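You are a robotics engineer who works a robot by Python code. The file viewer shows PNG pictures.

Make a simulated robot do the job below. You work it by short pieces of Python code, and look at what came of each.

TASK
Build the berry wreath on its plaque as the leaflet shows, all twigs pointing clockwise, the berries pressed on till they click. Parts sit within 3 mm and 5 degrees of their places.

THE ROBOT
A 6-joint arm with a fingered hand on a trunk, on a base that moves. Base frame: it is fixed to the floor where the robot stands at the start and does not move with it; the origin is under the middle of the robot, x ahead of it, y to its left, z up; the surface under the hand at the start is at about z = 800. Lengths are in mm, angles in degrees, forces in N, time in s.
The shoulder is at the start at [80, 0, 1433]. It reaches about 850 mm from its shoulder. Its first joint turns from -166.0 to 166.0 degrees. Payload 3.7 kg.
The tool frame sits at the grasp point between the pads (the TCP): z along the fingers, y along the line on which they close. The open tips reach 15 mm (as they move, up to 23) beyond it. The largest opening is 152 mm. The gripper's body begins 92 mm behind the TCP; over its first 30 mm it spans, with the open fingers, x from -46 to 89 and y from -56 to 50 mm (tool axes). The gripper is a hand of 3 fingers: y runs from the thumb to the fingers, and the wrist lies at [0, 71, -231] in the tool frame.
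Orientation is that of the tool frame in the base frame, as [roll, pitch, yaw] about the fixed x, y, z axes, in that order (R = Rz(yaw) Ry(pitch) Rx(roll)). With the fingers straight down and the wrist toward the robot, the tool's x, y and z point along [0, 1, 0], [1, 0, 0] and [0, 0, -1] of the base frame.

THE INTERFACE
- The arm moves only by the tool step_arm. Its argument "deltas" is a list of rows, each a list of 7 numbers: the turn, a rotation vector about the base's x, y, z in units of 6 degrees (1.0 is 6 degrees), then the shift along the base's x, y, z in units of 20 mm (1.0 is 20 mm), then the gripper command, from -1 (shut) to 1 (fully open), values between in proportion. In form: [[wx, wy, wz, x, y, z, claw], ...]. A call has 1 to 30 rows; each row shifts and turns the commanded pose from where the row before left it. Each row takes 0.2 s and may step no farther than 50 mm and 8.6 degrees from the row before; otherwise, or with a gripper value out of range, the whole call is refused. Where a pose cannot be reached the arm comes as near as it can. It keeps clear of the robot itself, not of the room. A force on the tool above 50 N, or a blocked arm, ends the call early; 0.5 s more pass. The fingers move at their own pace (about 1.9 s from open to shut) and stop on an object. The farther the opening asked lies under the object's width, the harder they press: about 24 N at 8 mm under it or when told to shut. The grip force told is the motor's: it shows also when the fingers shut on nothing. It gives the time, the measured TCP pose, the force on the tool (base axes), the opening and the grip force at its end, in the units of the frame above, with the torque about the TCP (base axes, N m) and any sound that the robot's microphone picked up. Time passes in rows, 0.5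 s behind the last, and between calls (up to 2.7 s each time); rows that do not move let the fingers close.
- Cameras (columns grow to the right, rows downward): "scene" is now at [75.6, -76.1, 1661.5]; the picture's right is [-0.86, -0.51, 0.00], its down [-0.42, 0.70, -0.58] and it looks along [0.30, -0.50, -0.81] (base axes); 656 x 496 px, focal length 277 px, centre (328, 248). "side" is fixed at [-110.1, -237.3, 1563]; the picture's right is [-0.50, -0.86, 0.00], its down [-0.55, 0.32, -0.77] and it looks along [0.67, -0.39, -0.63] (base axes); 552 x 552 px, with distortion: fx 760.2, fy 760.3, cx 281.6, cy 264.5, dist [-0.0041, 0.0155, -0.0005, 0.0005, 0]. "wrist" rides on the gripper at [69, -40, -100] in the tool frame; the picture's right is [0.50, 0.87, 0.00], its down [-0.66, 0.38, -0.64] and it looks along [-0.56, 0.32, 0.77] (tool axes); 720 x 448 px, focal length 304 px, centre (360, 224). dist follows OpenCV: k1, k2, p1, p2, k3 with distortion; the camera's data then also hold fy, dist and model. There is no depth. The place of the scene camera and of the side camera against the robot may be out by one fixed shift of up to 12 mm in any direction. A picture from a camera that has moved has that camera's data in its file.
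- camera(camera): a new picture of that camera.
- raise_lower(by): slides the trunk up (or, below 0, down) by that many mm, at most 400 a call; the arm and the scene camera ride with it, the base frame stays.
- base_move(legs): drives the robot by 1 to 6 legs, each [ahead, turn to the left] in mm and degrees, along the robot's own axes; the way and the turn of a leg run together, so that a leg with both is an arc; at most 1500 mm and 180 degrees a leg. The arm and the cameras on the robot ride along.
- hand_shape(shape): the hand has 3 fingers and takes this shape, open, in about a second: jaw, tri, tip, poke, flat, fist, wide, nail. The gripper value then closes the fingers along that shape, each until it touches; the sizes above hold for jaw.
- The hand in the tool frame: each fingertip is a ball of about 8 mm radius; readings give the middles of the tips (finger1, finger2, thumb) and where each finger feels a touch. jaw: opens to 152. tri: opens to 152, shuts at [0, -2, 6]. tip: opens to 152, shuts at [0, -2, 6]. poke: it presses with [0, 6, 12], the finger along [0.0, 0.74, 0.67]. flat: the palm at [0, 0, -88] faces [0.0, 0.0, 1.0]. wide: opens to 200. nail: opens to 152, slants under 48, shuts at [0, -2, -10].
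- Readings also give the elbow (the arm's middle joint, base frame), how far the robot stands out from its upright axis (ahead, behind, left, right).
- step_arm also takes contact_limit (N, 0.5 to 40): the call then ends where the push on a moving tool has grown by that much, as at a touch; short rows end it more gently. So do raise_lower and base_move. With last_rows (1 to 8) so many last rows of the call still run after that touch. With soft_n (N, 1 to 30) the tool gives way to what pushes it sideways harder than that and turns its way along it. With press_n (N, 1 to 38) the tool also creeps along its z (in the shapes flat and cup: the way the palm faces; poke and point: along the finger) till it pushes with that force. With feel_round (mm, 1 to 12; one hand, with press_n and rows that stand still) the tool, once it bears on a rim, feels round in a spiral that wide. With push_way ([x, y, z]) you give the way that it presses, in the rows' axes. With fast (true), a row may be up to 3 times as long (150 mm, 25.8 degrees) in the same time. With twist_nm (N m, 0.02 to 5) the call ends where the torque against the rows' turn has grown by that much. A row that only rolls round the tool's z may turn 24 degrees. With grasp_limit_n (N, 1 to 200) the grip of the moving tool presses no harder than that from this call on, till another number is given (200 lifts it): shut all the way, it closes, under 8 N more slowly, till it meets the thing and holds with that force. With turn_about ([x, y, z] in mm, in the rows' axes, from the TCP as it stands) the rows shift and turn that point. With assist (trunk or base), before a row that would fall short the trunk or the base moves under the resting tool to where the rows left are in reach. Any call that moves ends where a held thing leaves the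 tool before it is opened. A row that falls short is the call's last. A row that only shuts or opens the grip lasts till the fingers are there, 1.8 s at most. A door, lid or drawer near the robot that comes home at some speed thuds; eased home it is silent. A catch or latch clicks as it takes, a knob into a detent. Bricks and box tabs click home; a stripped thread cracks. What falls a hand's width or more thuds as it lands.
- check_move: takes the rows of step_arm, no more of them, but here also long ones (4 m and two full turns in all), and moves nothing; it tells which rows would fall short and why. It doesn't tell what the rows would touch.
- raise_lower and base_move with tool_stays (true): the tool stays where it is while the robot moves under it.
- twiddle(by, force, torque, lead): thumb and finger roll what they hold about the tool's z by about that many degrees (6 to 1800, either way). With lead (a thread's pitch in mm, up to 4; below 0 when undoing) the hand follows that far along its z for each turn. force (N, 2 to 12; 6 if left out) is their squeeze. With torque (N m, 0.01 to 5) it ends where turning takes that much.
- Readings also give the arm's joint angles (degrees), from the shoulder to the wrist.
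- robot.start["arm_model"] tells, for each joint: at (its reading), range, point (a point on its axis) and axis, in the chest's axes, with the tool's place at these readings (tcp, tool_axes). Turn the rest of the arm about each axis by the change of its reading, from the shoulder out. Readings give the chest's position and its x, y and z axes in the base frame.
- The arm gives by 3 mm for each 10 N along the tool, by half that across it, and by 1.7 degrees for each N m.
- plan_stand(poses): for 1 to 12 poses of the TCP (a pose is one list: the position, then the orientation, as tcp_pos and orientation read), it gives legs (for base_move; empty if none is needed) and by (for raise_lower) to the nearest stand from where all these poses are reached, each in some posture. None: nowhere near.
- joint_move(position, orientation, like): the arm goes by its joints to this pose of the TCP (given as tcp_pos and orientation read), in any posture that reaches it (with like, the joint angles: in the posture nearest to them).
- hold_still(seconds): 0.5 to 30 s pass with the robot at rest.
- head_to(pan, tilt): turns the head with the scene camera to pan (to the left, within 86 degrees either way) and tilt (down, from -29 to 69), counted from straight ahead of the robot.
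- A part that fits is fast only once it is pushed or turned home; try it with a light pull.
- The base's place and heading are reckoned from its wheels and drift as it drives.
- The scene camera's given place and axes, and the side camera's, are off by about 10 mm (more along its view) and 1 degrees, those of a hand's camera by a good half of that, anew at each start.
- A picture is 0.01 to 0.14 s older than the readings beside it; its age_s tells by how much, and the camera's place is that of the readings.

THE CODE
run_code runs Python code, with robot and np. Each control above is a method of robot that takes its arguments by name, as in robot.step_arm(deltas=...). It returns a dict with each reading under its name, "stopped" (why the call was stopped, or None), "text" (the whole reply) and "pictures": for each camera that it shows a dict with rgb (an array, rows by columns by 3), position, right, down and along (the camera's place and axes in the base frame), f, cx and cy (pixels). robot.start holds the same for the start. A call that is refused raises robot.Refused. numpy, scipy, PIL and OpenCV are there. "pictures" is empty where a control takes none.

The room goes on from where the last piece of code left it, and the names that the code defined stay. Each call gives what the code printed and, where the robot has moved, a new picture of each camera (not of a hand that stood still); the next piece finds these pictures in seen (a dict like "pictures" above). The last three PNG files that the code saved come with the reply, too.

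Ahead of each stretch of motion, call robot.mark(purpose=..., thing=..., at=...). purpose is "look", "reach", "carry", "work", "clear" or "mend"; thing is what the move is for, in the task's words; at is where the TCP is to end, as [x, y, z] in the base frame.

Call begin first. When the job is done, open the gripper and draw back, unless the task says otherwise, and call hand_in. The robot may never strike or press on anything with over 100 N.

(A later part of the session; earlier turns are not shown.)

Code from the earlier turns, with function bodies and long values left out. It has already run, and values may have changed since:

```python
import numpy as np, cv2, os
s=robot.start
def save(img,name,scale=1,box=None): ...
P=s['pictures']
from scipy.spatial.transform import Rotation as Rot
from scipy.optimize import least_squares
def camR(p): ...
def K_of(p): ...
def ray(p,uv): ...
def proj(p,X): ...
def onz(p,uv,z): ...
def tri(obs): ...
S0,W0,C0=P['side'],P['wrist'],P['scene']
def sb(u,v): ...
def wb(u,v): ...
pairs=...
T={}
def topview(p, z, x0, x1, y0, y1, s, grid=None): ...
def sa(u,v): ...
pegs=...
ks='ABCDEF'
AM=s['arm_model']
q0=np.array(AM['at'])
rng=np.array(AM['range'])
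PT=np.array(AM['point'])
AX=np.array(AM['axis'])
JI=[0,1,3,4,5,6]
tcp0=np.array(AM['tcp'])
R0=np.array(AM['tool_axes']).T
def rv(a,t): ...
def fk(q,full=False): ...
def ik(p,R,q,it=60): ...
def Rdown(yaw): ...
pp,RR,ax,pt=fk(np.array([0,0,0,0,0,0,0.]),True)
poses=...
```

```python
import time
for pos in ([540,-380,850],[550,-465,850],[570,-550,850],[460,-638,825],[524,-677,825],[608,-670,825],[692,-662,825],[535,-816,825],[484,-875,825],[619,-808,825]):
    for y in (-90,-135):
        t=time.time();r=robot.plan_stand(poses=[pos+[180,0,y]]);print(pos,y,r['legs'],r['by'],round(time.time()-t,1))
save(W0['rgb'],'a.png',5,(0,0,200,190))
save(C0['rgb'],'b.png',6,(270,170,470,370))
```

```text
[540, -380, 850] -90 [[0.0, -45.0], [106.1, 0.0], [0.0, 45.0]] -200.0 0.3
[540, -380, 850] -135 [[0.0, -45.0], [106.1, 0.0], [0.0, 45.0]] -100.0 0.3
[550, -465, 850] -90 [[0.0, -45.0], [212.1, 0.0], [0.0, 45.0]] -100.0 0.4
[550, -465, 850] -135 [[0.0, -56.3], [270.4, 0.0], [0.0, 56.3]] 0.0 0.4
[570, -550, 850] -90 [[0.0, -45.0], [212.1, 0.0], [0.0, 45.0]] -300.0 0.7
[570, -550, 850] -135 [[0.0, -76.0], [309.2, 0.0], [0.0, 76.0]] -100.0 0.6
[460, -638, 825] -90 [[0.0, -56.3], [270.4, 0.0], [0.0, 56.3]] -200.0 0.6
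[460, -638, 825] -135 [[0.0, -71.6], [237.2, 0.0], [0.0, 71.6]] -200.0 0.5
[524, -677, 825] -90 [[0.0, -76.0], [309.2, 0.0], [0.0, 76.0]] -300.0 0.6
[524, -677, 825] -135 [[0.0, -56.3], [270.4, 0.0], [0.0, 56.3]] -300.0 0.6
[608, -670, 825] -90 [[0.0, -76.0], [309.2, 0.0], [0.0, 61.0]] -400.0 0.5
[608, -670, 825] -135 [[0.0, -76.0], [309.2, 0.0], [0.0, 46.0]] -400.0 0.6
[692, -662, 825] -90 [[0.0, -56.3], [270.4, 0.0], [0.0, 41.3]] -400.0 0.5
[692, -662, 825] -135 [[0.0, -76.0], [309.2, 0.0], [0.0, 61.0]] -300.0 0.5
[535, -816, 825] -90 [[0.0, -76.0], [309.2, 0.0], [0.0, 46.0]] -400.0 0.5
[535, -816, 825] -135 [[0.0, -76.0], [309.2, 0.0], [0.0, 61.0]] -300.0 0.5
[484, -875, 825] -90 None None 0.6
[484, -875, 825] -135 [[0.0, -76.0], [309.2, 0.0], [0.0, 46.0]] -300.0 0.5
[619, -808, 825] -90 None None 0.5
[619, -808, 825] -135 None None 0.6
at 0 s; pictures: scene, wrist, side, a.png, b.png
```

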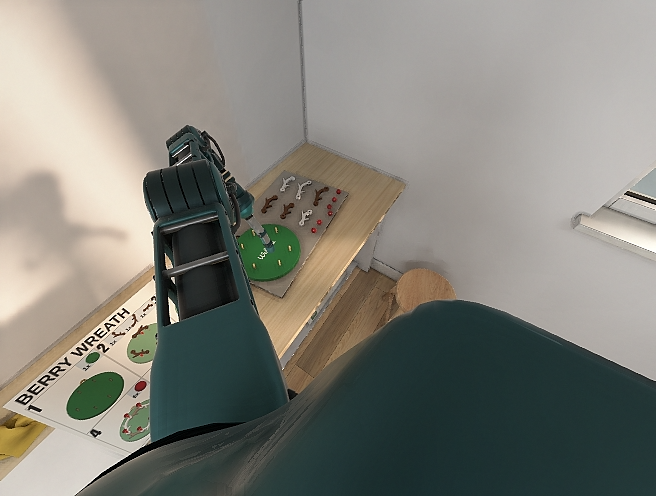

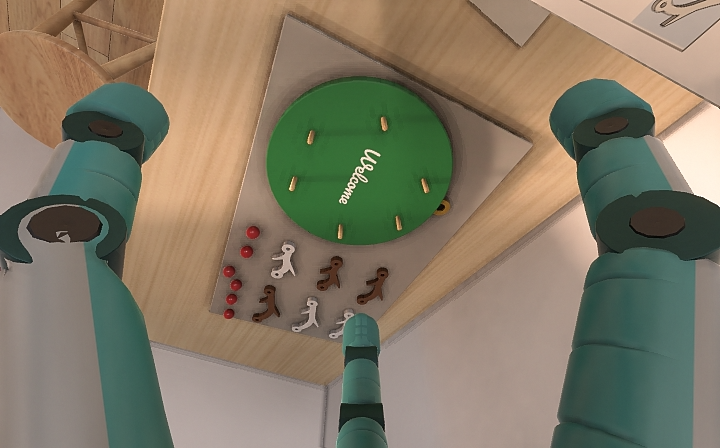

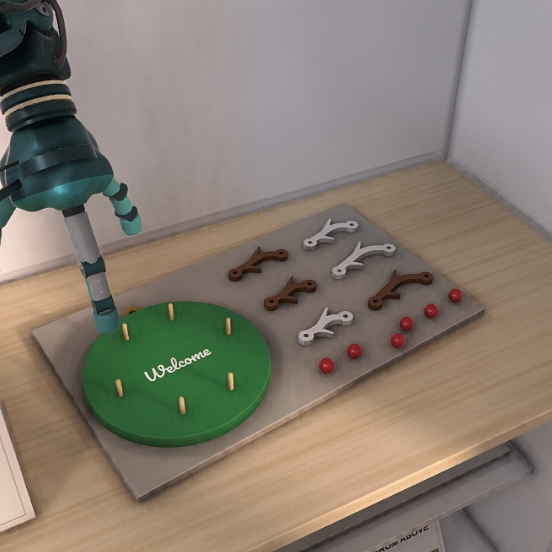

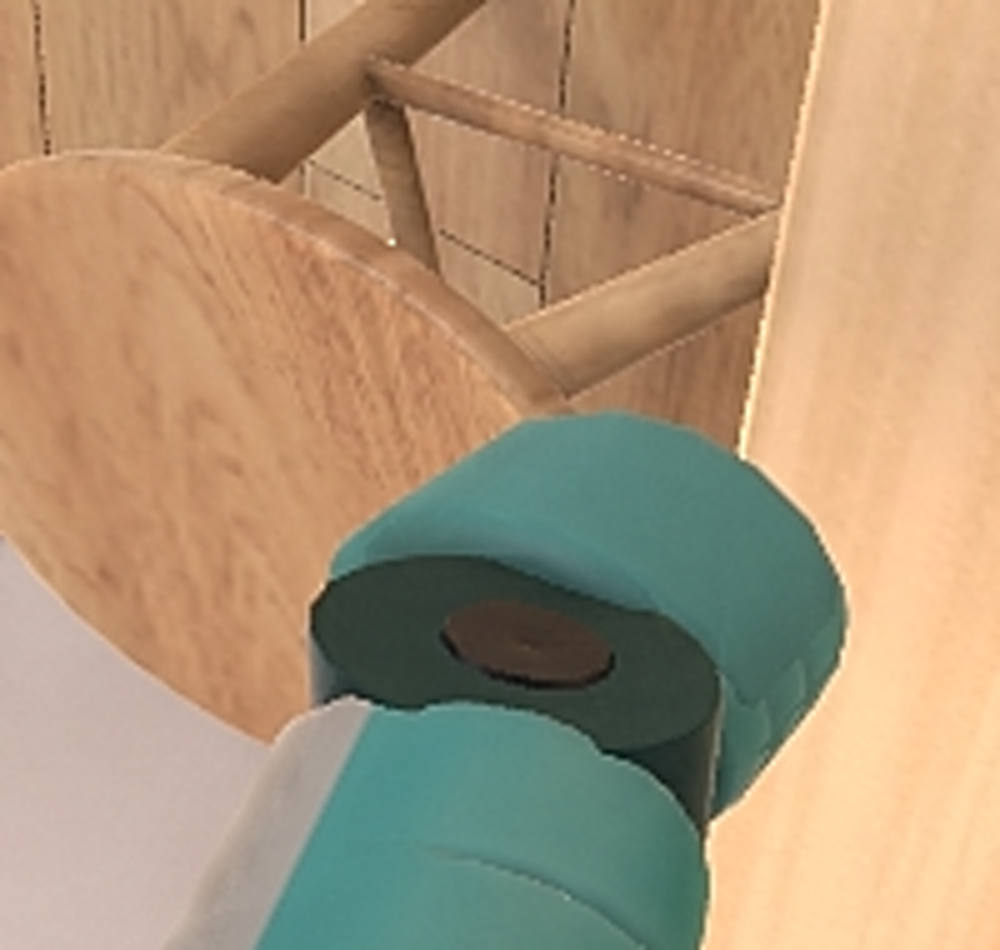

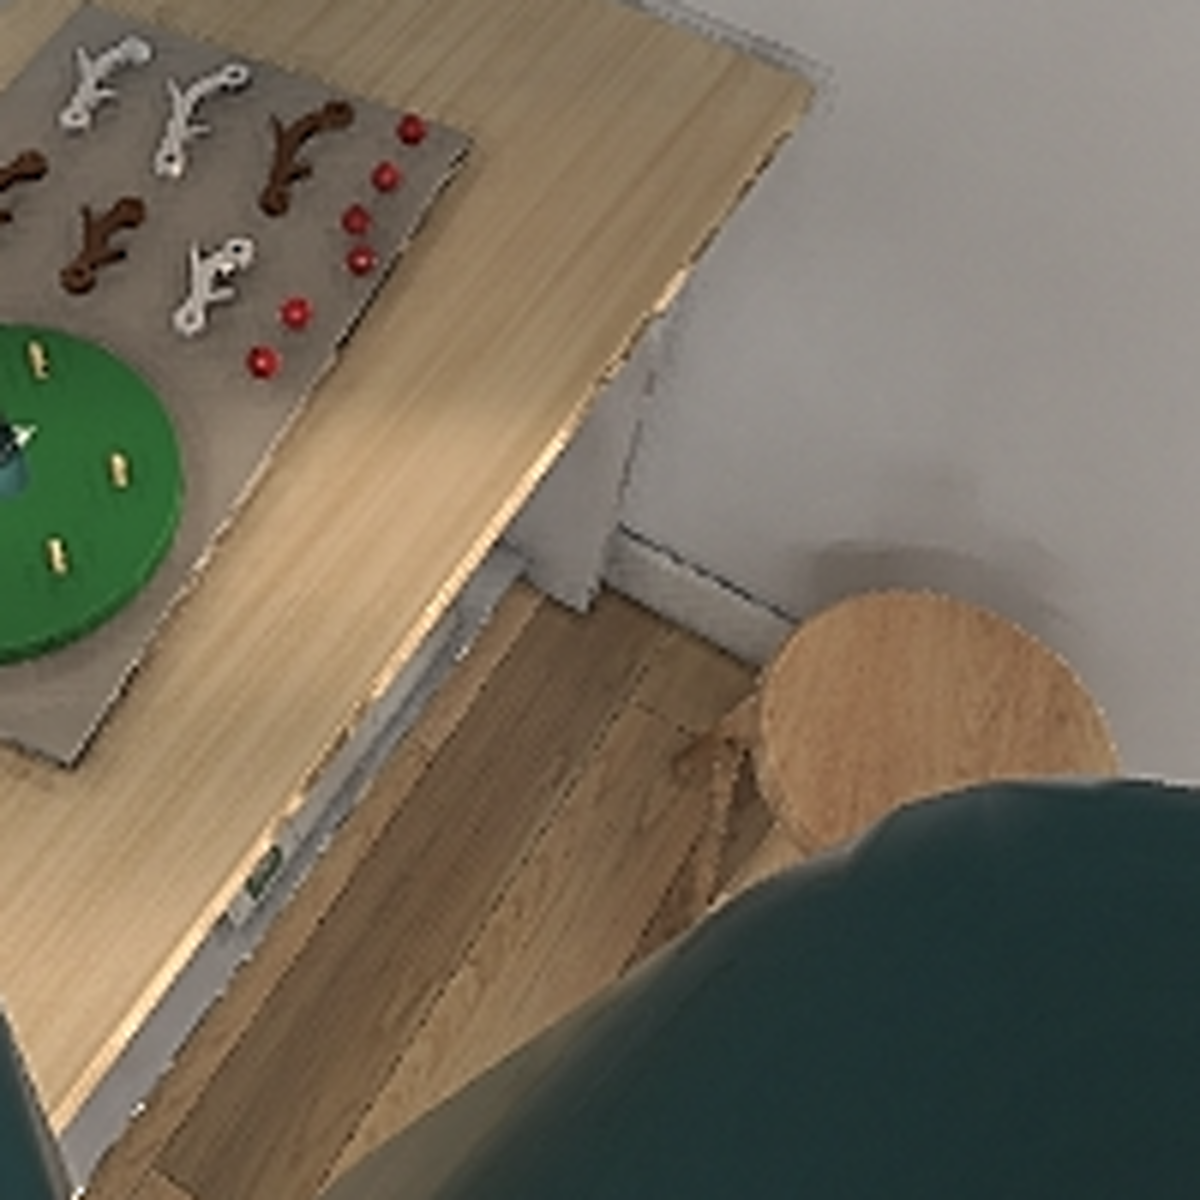

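```python
def legs_end(legs,x=0,y=0,h=0):
    for d,t in legs:
        t=np.radians(t)
        if abs(t)<1e-9: x+=d*np.cos(h);y+=d*np.sin(h)
        else: x+=d/t*(np.sin(h+t)-np.sin(h));y+=-d/t*(np.cos(h+t)-np.cos(h))
        h+=t
    return np.array([x,y,np.degrees(h)])
for pos in ([300,900,1000],[300,1000,1000],[300,1100,1000],[-800,0,1000],[-1000,0,1000],[0,-1000,1000],[0,-1100,1000],[950,0,1100],[1050,0,1100],[850,-500,1100]):
    y=np.degrees(np.arctan2(pos[1],pos[0]))-90
    r=robot.plan_stand(poses=[pos+[180,0,y]]);print(pos,r['legs'],r['by'],legs_end(r['legs']) if r['legs'] else None)
ws=[(0,175),(60,152),(130,150),(200,160),(300,197),(400,262),(470,335),(515,400),(0,535),(70,610),(160,680),(260,738)]
cs=[(760,720),(775,660),(830,610),(910,590),(1000,610),(1070,670),(1115,760),(775,790),(810,840)]
ws=[((u+.5)/5-.5,(v+.5)/5-.5) for u,v in ws];cs=[((u+.5)/6-.5+270,(v+.5)/6-.5+170) for u,v in cs]
def res(x):
    return [np.linalg.norm(onz(p,uv,x[2])[:2]-x[:2])-x[3] for p,L in((W0,ws),(C0,cs)) for uv in L]
r=least_squares(res,[0,-800,500,130]);print(r.x,np.round(r.fun))
for uv in [(820,0),(745,450)]: print('edge wrist',onz(W0,(uv[0]/5,uv[1]/5),805))
for uv in [(170,552),(552,420)]: print('edge side',onz(S0,uv,805))
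print('foot',onz(C0,(700/6+270,770/6+170),0))
save(topview(W0,r.x[2],-400,500,-1200,-300,1,100),'a.png')
```

```text
[300, 900, 1000] [[0.0, -90.0], [-450.0, 0.0], [0.0, 90.0]] 0.0 [ -0. 450.   0.]
[300, 1000, 1000] [[0.0, 74.1], [546.0, 0.0], [0.0, -74.1]] 0.0 [149.58 525.11   0.  ]
[300, 1100, 1000] [[0.0, -90.0], [-600.0, 0.0], [0.0, 90.0]] -100.0 [ -0. 600.   0.]
[-800, 0, 1000] [[0.0, -26.6], [-670.8, 0.0], [0.0, 26.6]] 0.0 [-599.8   300.36    0.  ]
[-1000, 0, 1000] [[0.0, 24.0], [-738.7, 0.0], [0.0, -9.0]] 0.0 [-674.84 -300.46   15.  ]
[0, -1000, 1000] [[0.0, 55.0], [-915.5, 0.0], [0.0, -55.0]] -100.0 [-525.11 -749.93    0.  ]
[0, -1100, 1000] [[0.0, 55.0], [-915.5, 0.0], [0.0, -55.0]] -200.0 [-525.11 -749.93    0.  ]
[950, 0, 1100] None None None
[1050, 0, 1100] None None None
[850, -500, 1100] None None None
[ -14.1  -804.16  499.7   135.33] [-8. -4. -1.  2.  6.  6.  1. -5.  1.  2.  2.  3. -1. -2. -5. -1.  2. -3. -1.  2.  3.]
edge wrist [ 291.75 -400.48  805.  ]
edge wrist [ 288.29 -501.46  805.  ]
edge side [ 328.85 -353.17  805.  ]
edge side [ 252.8  -842.18  805.  ]
foot [ 151.37 -946.94    0.  ]
at 0 s; pictures: scene, wrist, side, a.png
```

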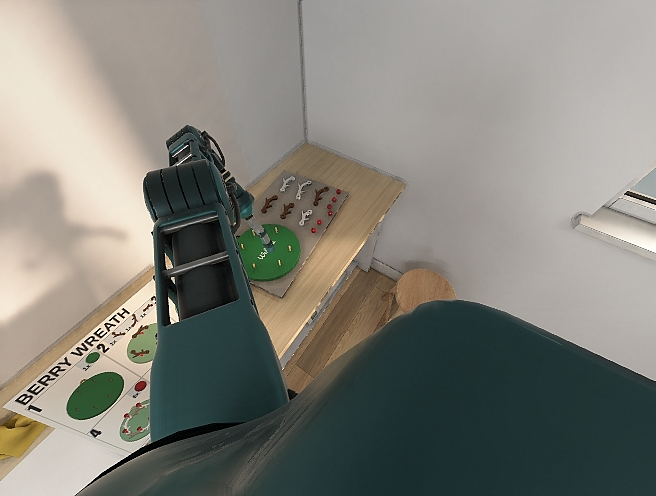

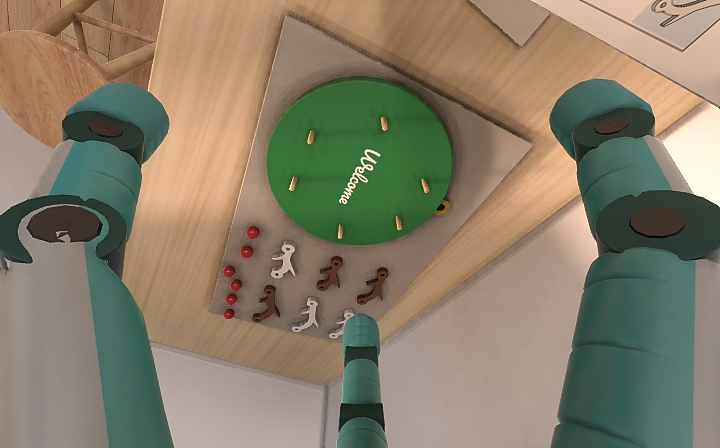

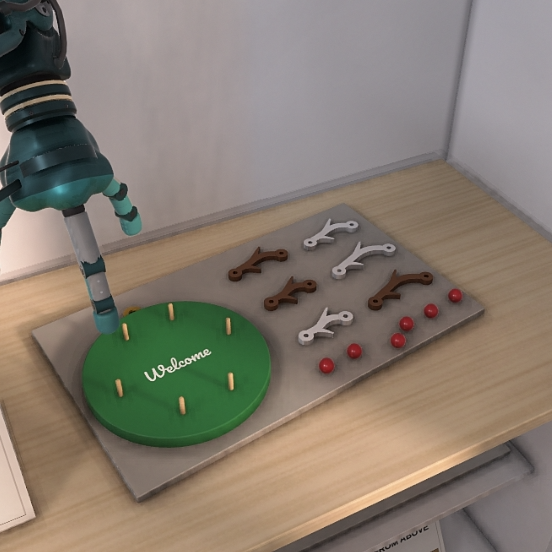

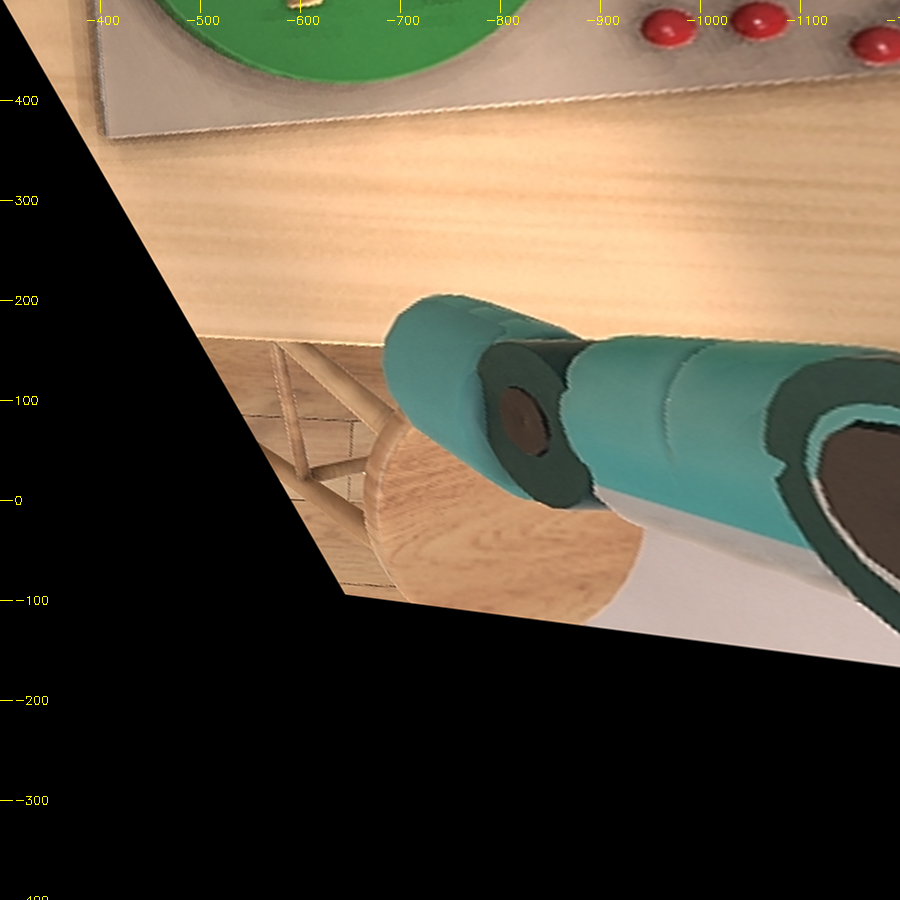

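```python
def pose_of(p,R): return [float(v) for v in list(p)+list(Rot.from_matrix(R).as_euler('xyz',degrees=True))]
def Rz(a): return Rot.from_euler('z',a,degrees=True).as_matrix()
def probe(x,y,h,by=-300,q4=35):
    poses=[]
    for j1 in (-100,0,100):
        q=np.array([j1,75,0,q4,0,-50,0.]);p,R=fk(q)
        poses.append(pose_of(Rz(h)@p+[x+2.3*0,y,1432.5+by],Rz(h)@R))
    r=robot.plan_stand(poses=poses)
    return (legs_end(r['legs']) if r['legs'] is not None else None),r['by']
for x,y in ((75,-300),(150,-225),(150,-300),(75,-375),(0,-375),(225,-225),(150,-150),(0,-300)):
    for h in (0,-30,-45,-60,-90):
        print((x,y,h),probe(x,y,h))
```

```text
(75, -300, 0) (None, None)
(75, -300, -30) (None, None)
(75, -300, -45) (None, None)
(75, -300, -60) (None, None)
(75, -300, -90) (None, None)
(150, -225, 0) (None, None)
(150, -225, -30) (None, None)
(150, -225, -45) (None, None)
(150, -225, -60) (None, None)
(150, -225, -90) (None, None)
(150, -300, 0) (None, None)
(150, -300, -30) (None, None)
(150, -300, -45) (None, None)
(150, -300, -60) (None, None)
(150, -300, -90) (None, None)
(75, -375, 0) (None, None)
(75, -375, -30) (None, None)
(75, -375, -45) (None, None)
(75, -375, -60) (None, None)
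(75, -375, -90) (None, None)
(0, -375, 0) (None, None)
(0, -375, -30) (None, None)
(0, -375, -45) (None, None)
(0, -375, -60) (None, None)
(0, -375, -90) (None, None)
(225, -225, 0) (None, None)
(225, -225, -30) (None, None)
(225, -225, -45) (None, None)
(225, -225, -60) (None, None)
(225, -225, -90) (None, None)
(150, -150, 0) (None, None)
(150, -150, -30) (None, None)
(150, -150, -45) (None, None)
(150, -150, -60) (None, None)
(150, -150, -90) (None, None)
(0, -300, 0) (None, None)
(0, -300, -30) (None, None)
(0, -300, -45) (None, None)
(0, -300, -60) (None, None)
(0, -300, -90) (None, None)
at 0 s; pictures: scene, wrist, side
```

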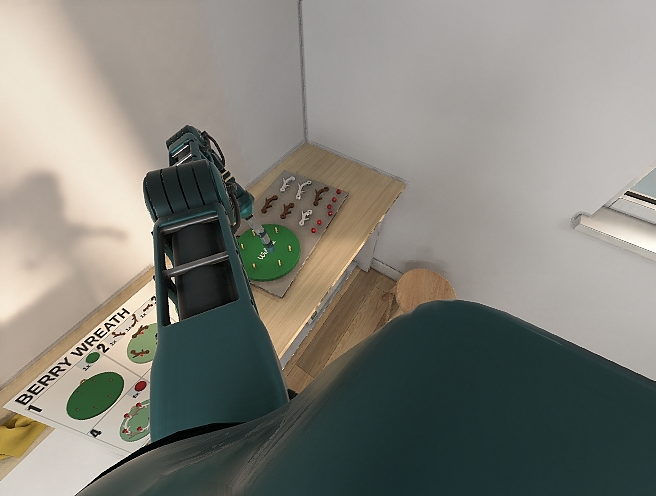

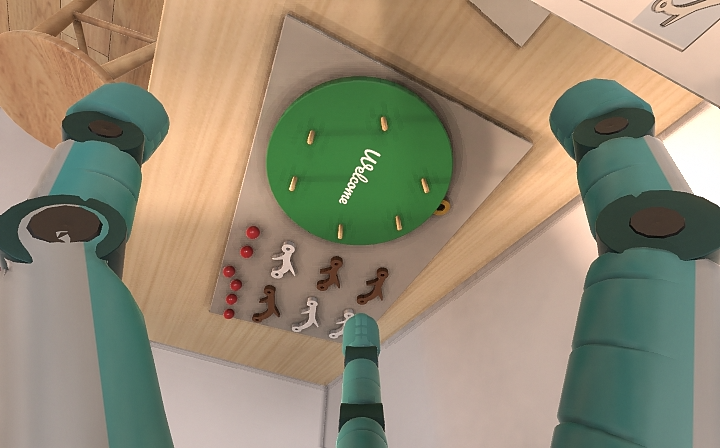

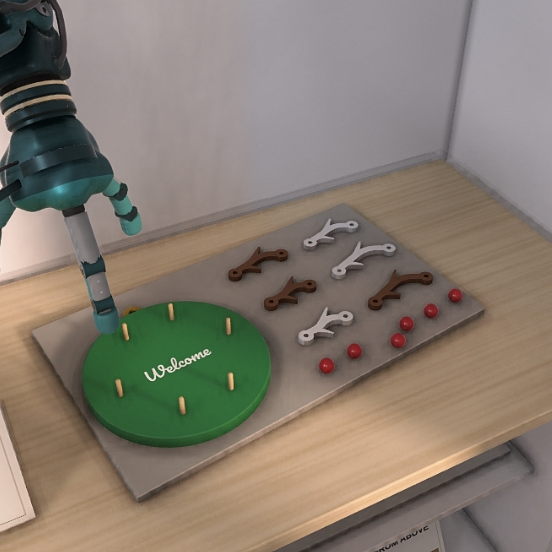

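```python
def probe(x,y,h,by=-300,q4=35,js=(-100,0,100),q2=None):
    poses=[]
    for j1 in js:
        q=np.array([j1,q2 if q2 else 95-q4*0.43,0,q4,0,-50,0.]);p,R=fk(q)
        poses.append(pose_of(Rz(h)@p+[x,y,1432.5+by],Rz(h)@R))
    r=robot.plan_stand(poses=poses)
    return (legs_end(r['legs']) if r['legs'] is not None else None),r['by']
print(fk(np.array([0,80,0,35,0,-50,0.]),True))
for st in ((0,0,0),(75,-300,-30),(150,-225,0)):
  for js in ((0,),(-45,45),(-80,0,80)):
    for q4 in (20,35,50):
        print(st,js,q4,probe(*st,q4=q4,js=js))
```

```text
(array([915.18,   0.32,  45.69]), array([[-0.  , -0.26,  0.97],
       [ 1.  ,  0.  ,  0.  ],
       [-0.  ,  0.97,  0.26]]), array([[ 0.  , -0.  , -1.  ],
       [ 0.  , -1.  ,  0.  ],
       [ 0.  , -1.  ,  0.  ],
       [ 0.91,  0.  ,  0.42],
       [ 0.  , -1.  ,  0.  ],
       [ 0.91, -0.  , -0.42]]), array([[ 79.9 ,   0.2 ,  98.3 ],
       [ 79.89,   0.2 ,   0.1 ],
       [422.15,   0.3 , -24.65],
       [512.85,   0.21, -20.97],
       [674.1 ,   0.25,  54.24],
       [737.55,   0.25,  24.69]]))
(0, 0, 0) (0,) 20 (array([150.,   0.,   0.]), -100.0)
(0, 0, 0) (0,) 35 (array([150.,   0.,   0.]), -100.0)
(0, 0, 0) (0,) 50 (array([150.,   0.,   0.]), -100.0)
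(0, 0, 0) (-45, 45) 20 (array([150.,   0.,   0.]), -200.0)
(0, 0, 0) (-45, 45) 35 (array([150.,   0.,   0.]), -200.0)
(0, 0, 0) (-45, 45) 50 (array([150.,   0.,   0.]), -200.0)
(0, 0, 0) (-80, 0, 80) 20 (None, None)
(0, 0, 0) (-80, 0, 80) 35 (None, None)
(0, 0, 0) (-80, 0, 80) 50 (array([75.,  0.,  0.]), -200.0)
(75, -300, -30) (0,) 20 (None, None)
(75, -300, -30) (0,) 35 (None, None)
(75, -300, -30) (0,) 50 (array([ 150.03, -224.96,  -15.  ]), -200.0)
(75, -300, -30) (-45, 45) 20 (None, None)
(75, -300, -30) (-45, 45) 35 (None, None)
(75, -300, -30) (-45, 45) 50 (None, None)
(75, -300, -30) (-80, 0, 80) 20 (None, None)
(75, -300, -30) (-80, 0, 80) 35 (None, None)
(75, -300, -30) (-80, 0, 80) 50 (None, None)
(150, -225, 0) (0,) 20 (None, None)
(150, -225, 0) (0,) 35 (None, None)
(150, -225, 0) (0,) 50 (array([ 150.03, -224.96,    0.  ]), -200.0)
(150, -225, 0) (-45, 45) 20 (None, None)
(150, -225, 0) (-45, 45) 35 (None, None)
(150, -225, 0) (-45, 45) 50 (None, None)
(150, -225, 0) (-80, 0, 80) 20 (None, None)
(150, -225, 0) (-80, 0, 80) 35 (None, None)
(150, -225, 0) (-80, 0, 80) 50 (None, None)
at 0 s; pictures: scene, wrist, side
```

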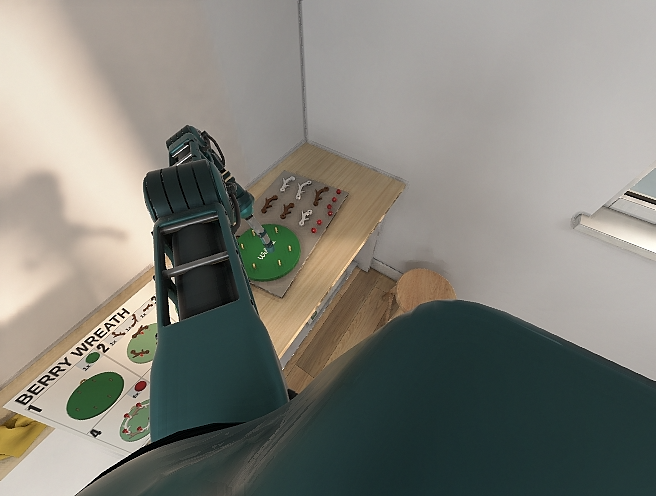

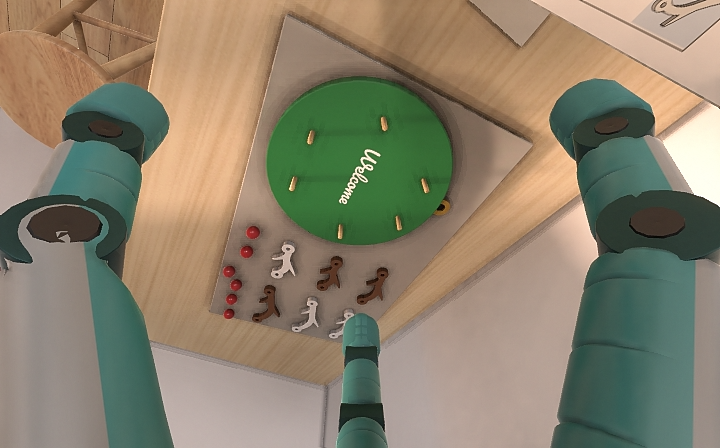

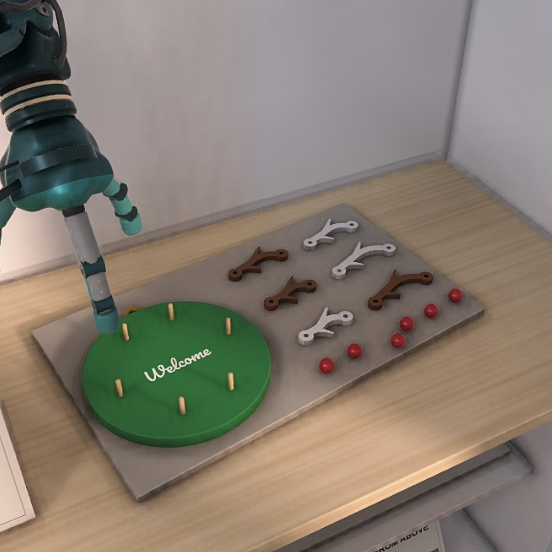

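```python
def avgpic(cam,n=6):
    L=[robot.camera(camera=cam)['pictures'][cam] for _ in range(n)]
    p=dict(L[-1]);p['rgb']=np.mean([l['rgb'].astype(float) for l in L],0).round().astype(np.uint8);return p
C0a=avgpic('scene');S0a=avgpic('side');W0a=avgpic('wrist')
def gam(im,g=0.6): return (255*(im/255.)**g).astype(np.uint8)
save(gam(C0a['rgb'],.8),'a.png',8,(270,240,420,400))
save(gam(S0a['rgb'],.6),'b.png',4,(270,400,552,552))
for z in (150,200,250,300):
    print(z,[onz(C0,(u/6+270,v/6+170),z) for u,v in ((735,745),(705,900))],[onz(W0,(u/5,v/5),z) for u,v in ((375,75),(770,205),(425,265))])
for uv in ((535,470),(350,545),(517,450),(437,520),(445,551),(463,508),(497,551)):
    print(uv,[onz(S0,uv,z) for z in (0,100,400,600,700)])
```

```text
150 [array([ 125.65, -911.4 ,  150.  ]), array([  85.87, -747.77,  150.  ])] [array([-194.63, -768.88,  150.  ]), array([   5.47, -726.79,  150.  ]), array([-170.88, -864.55,  150.  ])]
200 [array([ 123.99, -883.77,  200.  ]), array([  85.53, -725.55,  200.  ])] [array([-163.41, -745.26,  200.  ]), array([  26.99, -705.2 ,  200.  ]), array([-140.82, -836.29,  200.  ])]
250 [array([ 122.33, -856.14,  250.  ]), array([  85.19, -703.33,  250.  ])] [array([-132.19, -721.63,  250.  ]), array([  48.5 , -683.62,  250.  ]), array([-110.75, -808.03,  250.  ])]
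300 [array([ 120.68, -828.51,  300.  ]), array([  84.85, -681.11,  300.  ])] [array([-100.98, -698.01,  300.  ]), array([  70.02, -662.03,  300.  ]), array([ -80.68, -779.76,  300.  ])]
(535, 470) [array([  546.97, -1334.43,     0.  ]), array([  504.93, -1264.24,   100.  ]), array([  378.81, -1053.66,   400.  ]), array([ 294.73, -913.27,  600.  ]), array([ 252.69, -843.07,  700.  ])]
(350, 545) [array([ 608.28, -831.7 ,   -0.  ]), array([ 562.32, -793.67,  100.  ]), array([ 424.43, -679.58,  400.  ]), array([ 332.51, -603.52,  600.  ]), array([ 286.55, -565.49,  700.  ])]
(517, 450) [array([  613.25, -1338.64,     0.  ]), array([  566.97, -1268.18,   100.  ]), array([  428.13, -1056.79,   400.  ]), array([ 335.57, -915.86,  600.  ]), array([ 289.29, -845.4 ,  700.  ])]
(437, 520) [array([  559.71, -1040.2 ,    -0.  ]), array([ 516.86, -988.83,  100.  ]), array([ 388.3 , -834.72,  400.  ]), array([ 302.59, -731.99,  600.  ]), array([ 259.73, -680.62,  700.  ])]
(445, 551) [array([  490.18, -1006.21,     0.  ]), array([ 451.77, -957.01,  100.  ]), array([ 336.55, -809.43,  400.  ]), array([ 259.74, -711.04,  600.  ]), array([ 221.34, -661.85,  700.  ])]
(463, 508) [array([  553.88, -1112.73,     0.  ]), array([  511.4 , -1056.72,   100.  ]), array([ 383.96, -888.69,  400.  ]), array([ 298.99, -776.67,  600.  ]), array([ 256.51, -720.66,  700.  ])]
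(497, 551) [array([  432.18, -1106.17,     0.  ]), array([  397.48, -1050.58,   100.  ]), array([ 293.4 , -883.81,  400.  ]), array([ 224.01, -772.63,  600.  ]), array([ 189.32, -717.04,  700.  ])]
at 0 s; pictures: a.png, b.png
```

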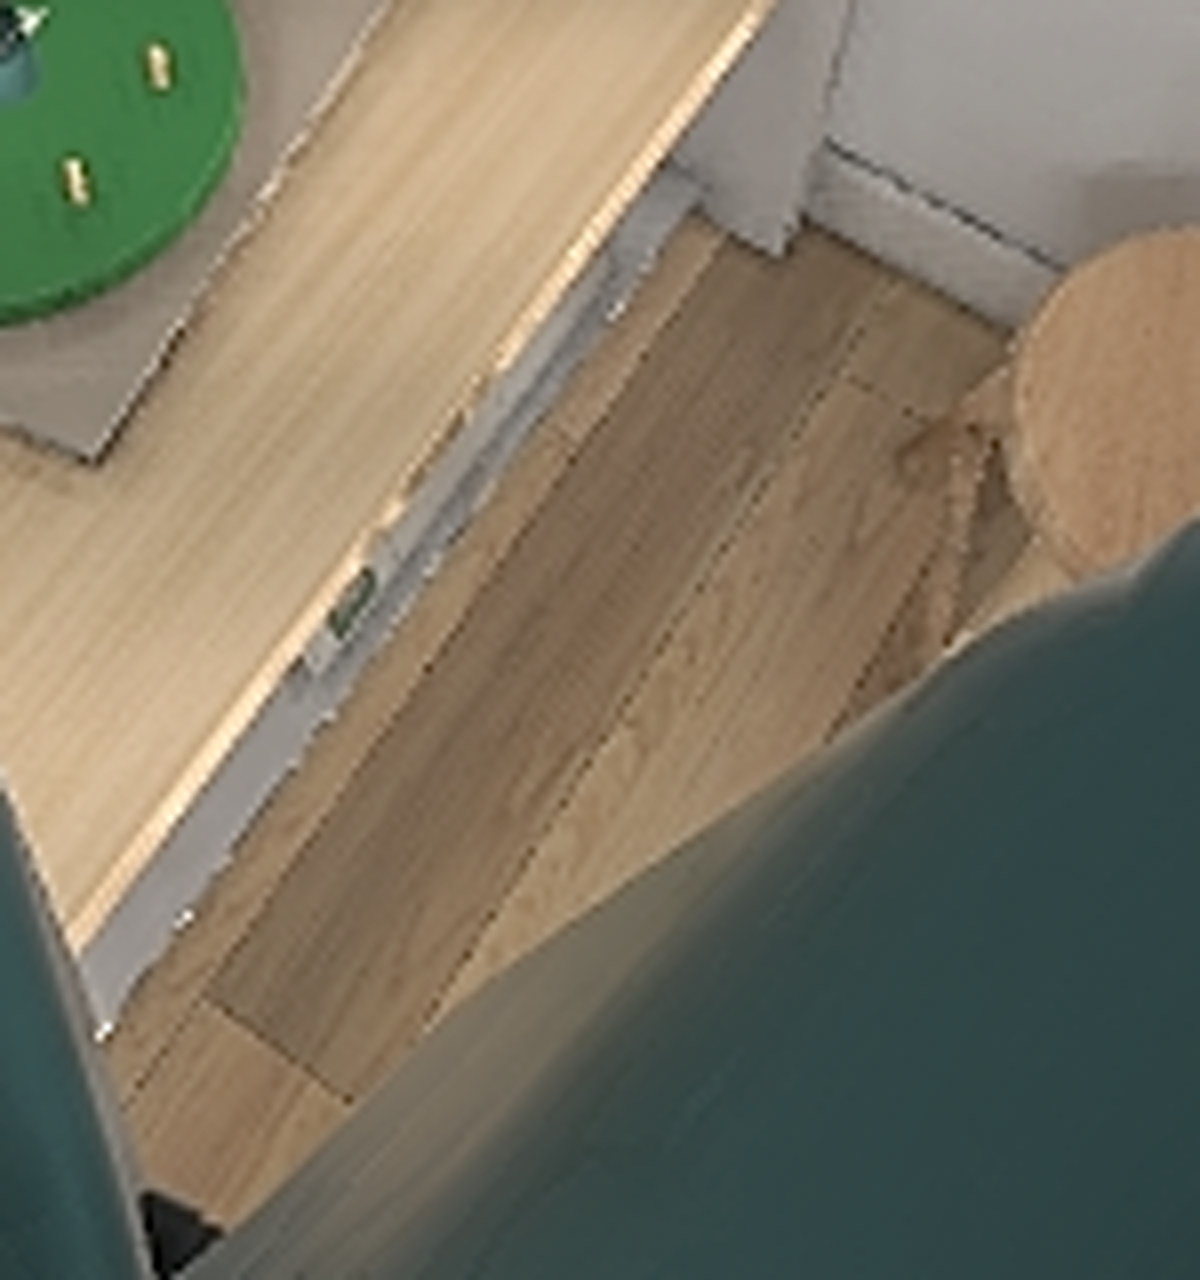

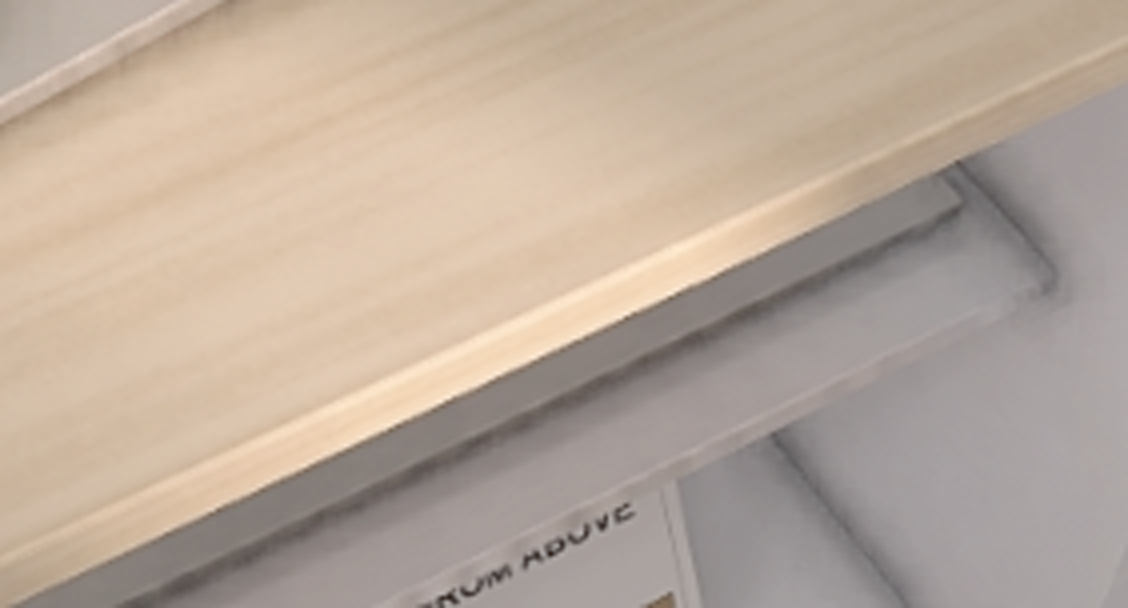

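```python
def twigview(p,a,b,z,s=8,x0=-18,x1=118,y0=-24,y1=42):
    a=np.array(a[:2]);b=np.array(b[:2]);u=(b-a)/np.linalg.norm(b-a);n=np.array([-u[1],u[0]])
    xs=np.arange(x0,x1,1/s);ys=np.arange(y1,y0,-1/s);X,Y=np.meshgrid(xs,ys)
    pts=np.c_[a+X.reshape(-1,1)*u+Y.reshape(-1,1)*n,np.full(X.size,z)]
    uv=proj(p,pts).reshape(X.shape+(2,)).astype(np.float32)
    im=cv2.remap(p['rgb'],uv[...,0],uv[...,1],cv2.INTER_CUBIC)
    for x in range(int(np.ceil(x0/10))*10,x1,10):
        for y in range(int(np.ceil(y0/10))*10,y1,10):
            cv2.circle(im,(int((x-x0)*s),int((y1-y)*s)),2 if (x or y) else 3,(0,255,255),-1)
    return im
ims=[]
for k in ('wS','wM','wL'):
    a=onz(S0,sb(*pairs[k+'_a'][0]),827.5);b=onz(S0,sb(*pairs[k+'_b'][0]),827.5);print(k,a,b,np.linalg.norm(a-b))
    ims.append(twigview(S0a,a,b,827.5,s=7))
save(np.vstack(ims),'a.png')
ims=[]
for k in ('bS','bM','bL'):
    a=onz(S0,sb(*pairs[k+'_a'][0]),827.5);b=onz(S0,sb(*pairs[k+'_b'][0]),827.5);print(k,a,b,np.linalg.norm(a-b))
    ims.append(gam(twigview(S0a,a,b,827.5,s=7),.7))
save(np.vstack(ims),'b.png')
save(S0a['rgb'],'c.png',12,(290,300,370,380))
```

```text
wS [ 518.93 -640.93  827.5 ] [ 524.22 -709.63  827.5 ] 68.91112927345591
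wM [ 694.67 -756.31  827.5 ] [ 701.4  -840.78  827.5 ] 84.74007148504174
wL [ 612.92 -757.31  827.5 ] [ 620.42 -855.85  827.5 ] 98.83115929889489
bS [ 603.51 -634.01  827.5 ] [ 609.19 -702.46  827.5 ] 68.68161855662035
bM [ 687.88 -618.88  827.5 ] [ 693.82 -703.09  827.5 ] 84.41639623820481
bL [ 528.96 -764.46  827.5 ] [ 536.28 -863.43  827.5 ] 99.24415960685117
at 0 s; pictures: a.png, b.png, c.png
```

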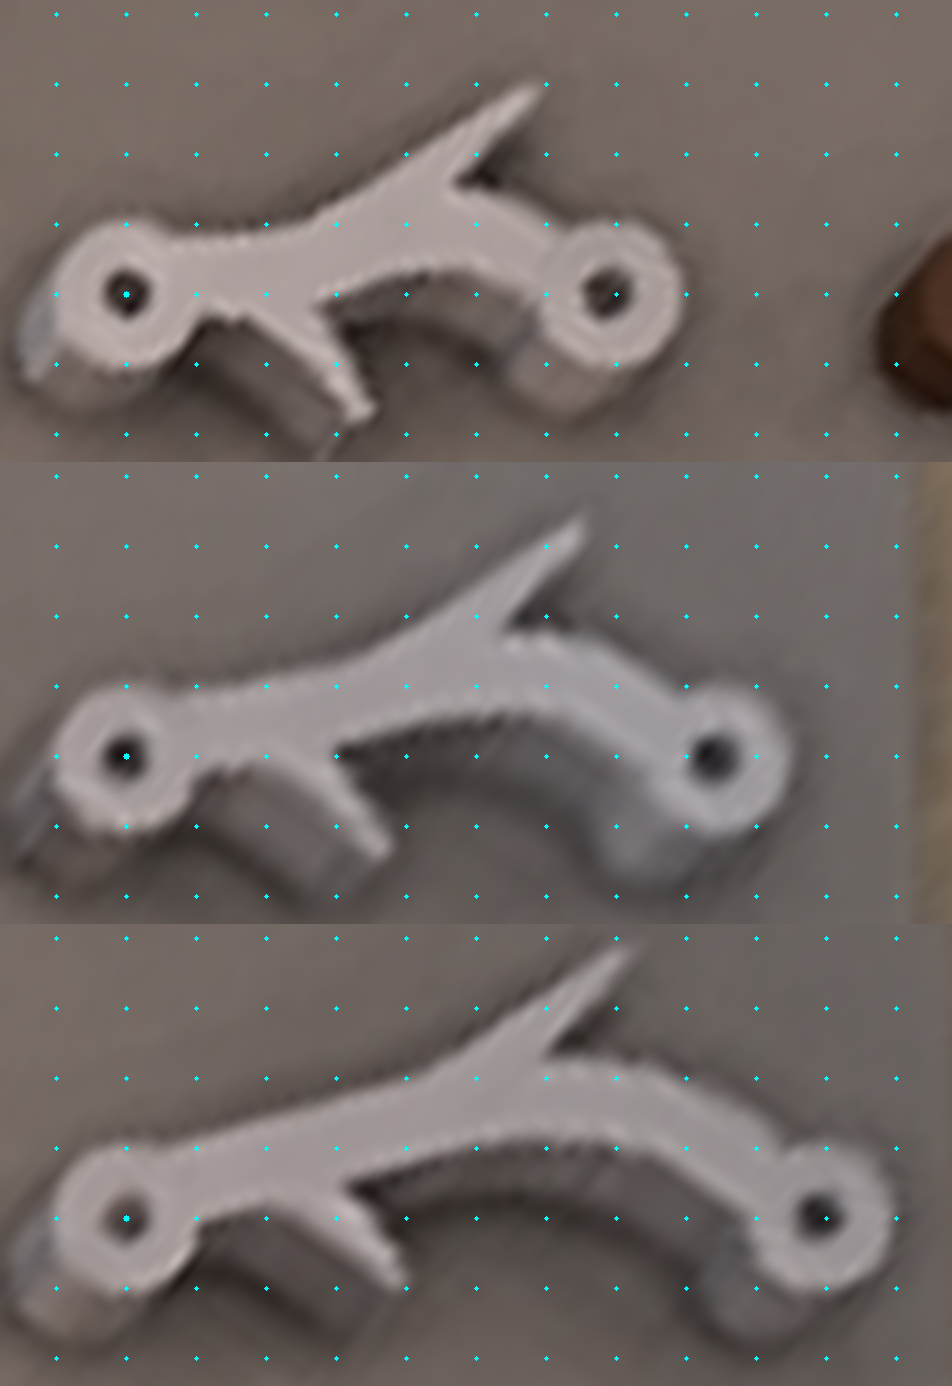

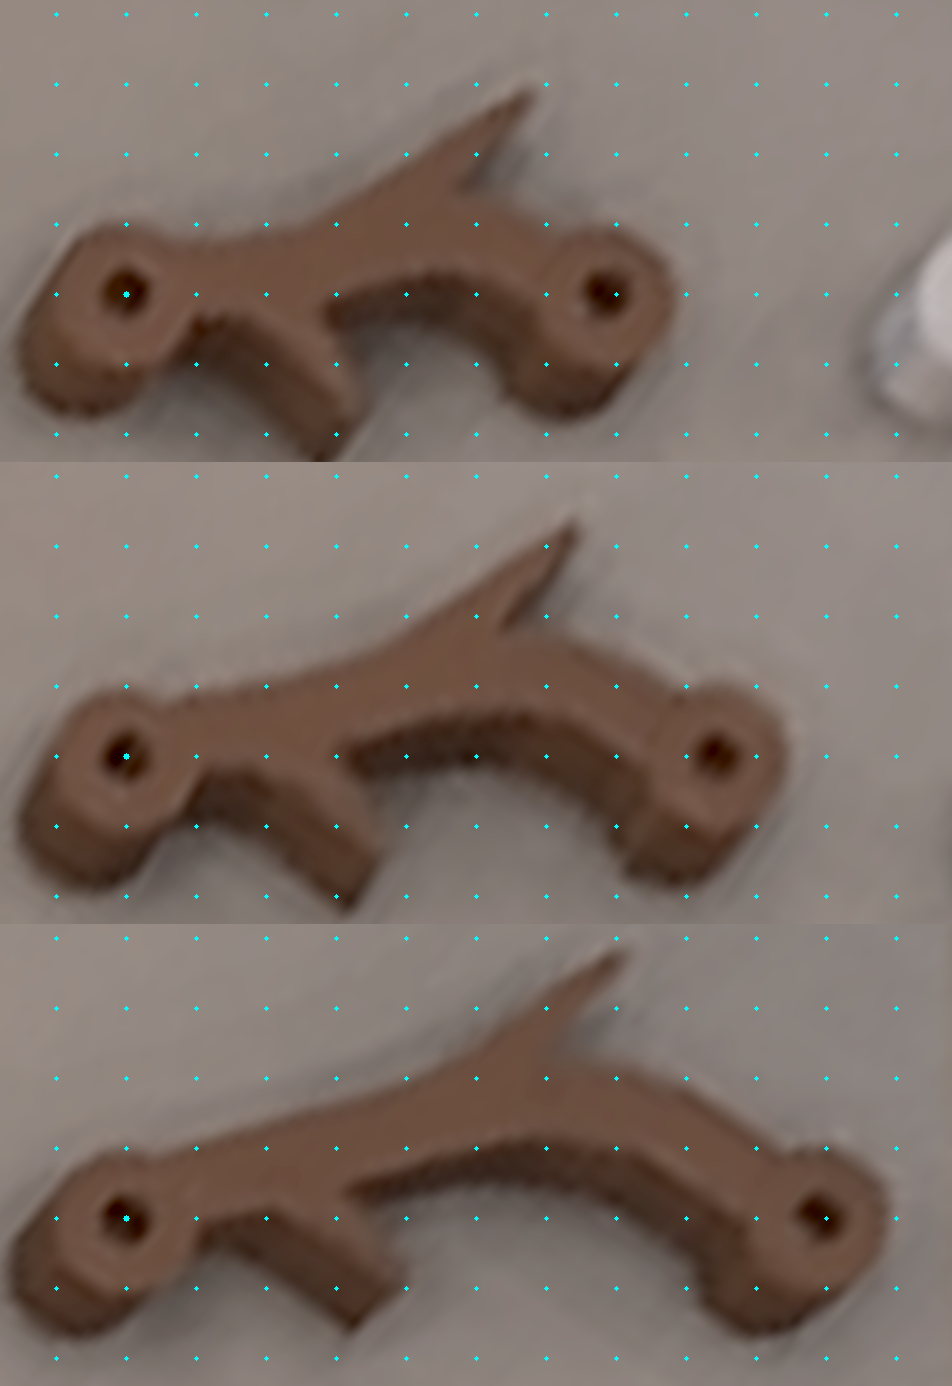

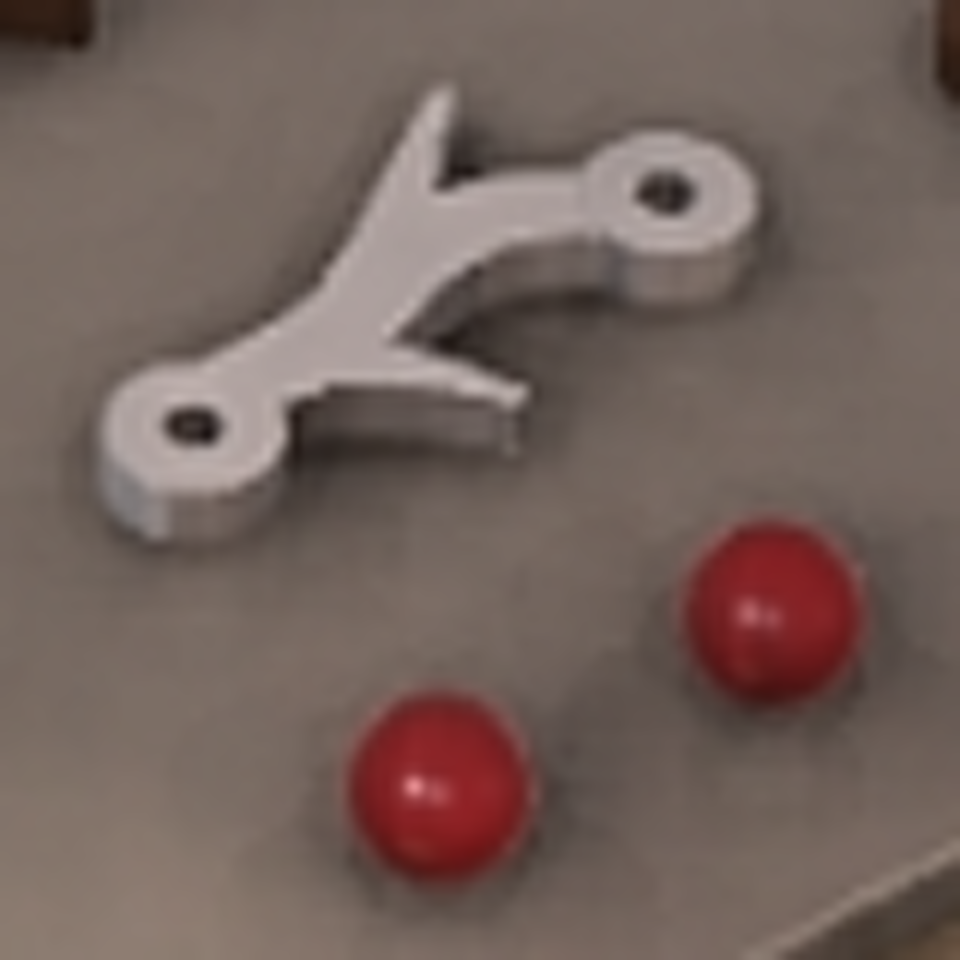

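```python
LOG=[];ST=dict(s)
def upd(r):
    global ST
    if 'tcp_pos' in r:
        ST=r;LOG.append({k:v for k,v in r.items() if k!='pictures'})
    return r
def cur(): return np.array(ST['tcp_pos']),Rot.from_euler('xyz',ST['orientation'],degrees=True).as_matrix()
def brief(r):
    print({k:r.get(k) for k in ('stopped','time_s','tcp_pos','orientation','wrist_force','moment','grip_width','grasp_force','fingertips','joint angles')})
    ex=[l for l in r['text'].split('\n') if not any(l.startswith(k) for k in ('time_s','tcp_pos','orientation','wrist_force','moment','grip_width','grasp_force','fingertips','joint angles','shape','elbow','trunk','robot x','stands','chest axes','head pan','at '))]
    print('  ',' | '.join(ex))
def claw(w): return float(np.clip(w/76.-1,-1,1))
def rows_from(poses,grips,start=None):
    p0,R0_=cur() if start is None else start;rows=[]
    for (p,R),g in zip(poses,grips):
        w=Rot.from_matrix(R@R0_.T).as_rotvec(degrees=True)/6;d=(np.array(p)-p0)/20
        rows.append([float(v) for v in (*w,*d,g)]);p0,R0_=np.array(p),R
    return rows
def ease(n,k=0.25):
    t=(np.arange(n)+.5)/n;v=np.minimum(1,np.minimum(t,1-t)/k+0.15);return np.cumsum(v)/v.sum()
p0,_=cur();p1=np.array([430,-360,1080.]);e=ease(19,.2)
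poses=[(p0+(p1-p0)*min(1,1.5*u),Rdown(90-120*u)) for u in e]
rows=rows_from(poses,[claw(152+(38-152)*min(1,1.5*u)) for u in e])
print(np.abs(np.array(rows)).max(0));print(robot.check_move(deltas=rows)['text'])
robot.mark(purpose='reach',thing='short brown twig',at=[430,-360,1080])
r=upd(robot.hand_shape(shape='nail'));brief(r)
r=upd(robot.step_arm(deltas=rows));print(r['text'])
```

```text
[0.   0.02 1.23 0.26 0.05 0.02 0.96]
would fall short: row 4, 5, 6, 7, 8, 9, 10, 11, 12, 13, 14, 15, 16, 17, 18 (row 4: joint 3, 5 at its end (1 is at the shoulder); short by 6.0 mm and 7.0 degrees; no clear posture reaches the last pose from here; it does with the tool turned by [-15.0, -26.0, 0.0] degrees about the base axes; with assist the robot looks for a place from which the rows are in reach)
fingertips at the last pose, as now bent (base frame): [[473.0, -433.0, 1074.0], [347.0, -360.0, 1074.0], [473.0, -287.0, 1074.0]]
{'stopped': None, 'time_s': 0.9, 'tcp_pos': [486.9, -349.3, 1083.6], 'orientation': [-179.9, 0.0, 90.0], 'wrist_force': [-0.4, -0.2, -0.4], 'moment': [0.01, 0.0, -0.03], 'grip_width': 151.8, 'grasp_force': 0.2, 'fingertips': [[72.6, 41.8, 6.3], [-72.5, 41.5, 6.3], [0.2, -84.4, 5.9]], 'joint angles': [36.1, 77.6, 0.0, 2.3, -24.2, -112.2, -38.8]}
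   chest position: [-0.4, 0.0, 1432.5]
time_s: 2.2
tcp_pos: [480.5, -352.0, 1084.2]
orientation: [179.4, 0.2, 78.5]
wrist_force: [0.3, 1.1, -0.2]
moment: [0.03, 0.01, 0.03]
grip_width: 129.2
grasp_force: 0.1
shape: nail
fingertips: [[60.6, 35.4, 7.1], [-60.8, 35.3, 6.8], [0.2, -72.3, 6.9]]
joint angles: [38.0, 77.9, 0.0, 2.0, -18.2, -115.0, -28.9]
elbow: [349.0, -211.4, 1399.7]
out of reach, approached as far as the arm can: row 4 (row 4: joint 3, 5 at its end (1 is at the shoulder); short by 6.0 mm and 7.0 degrees)
joints allow a turn about the tool's z of: [0.0, 0.0]
trunk travel left (down, up): [-794.0, 46.0]
robot x, y, heading: [2.3, 0.2, 0.1]
stands out: [610.0, 268.0, 304.0, 436.0]
chest position: [-0.2, 0.1, 1432.5]
chest axes: [[1.0, 0.0, -0.0002], [0.0, 1.0, 0.0], [0.0002, 0.0, 1.0]]
head pan, tilt: [-59.0, 54.4]
at 2 s; pictures: scene, wrist, side
```

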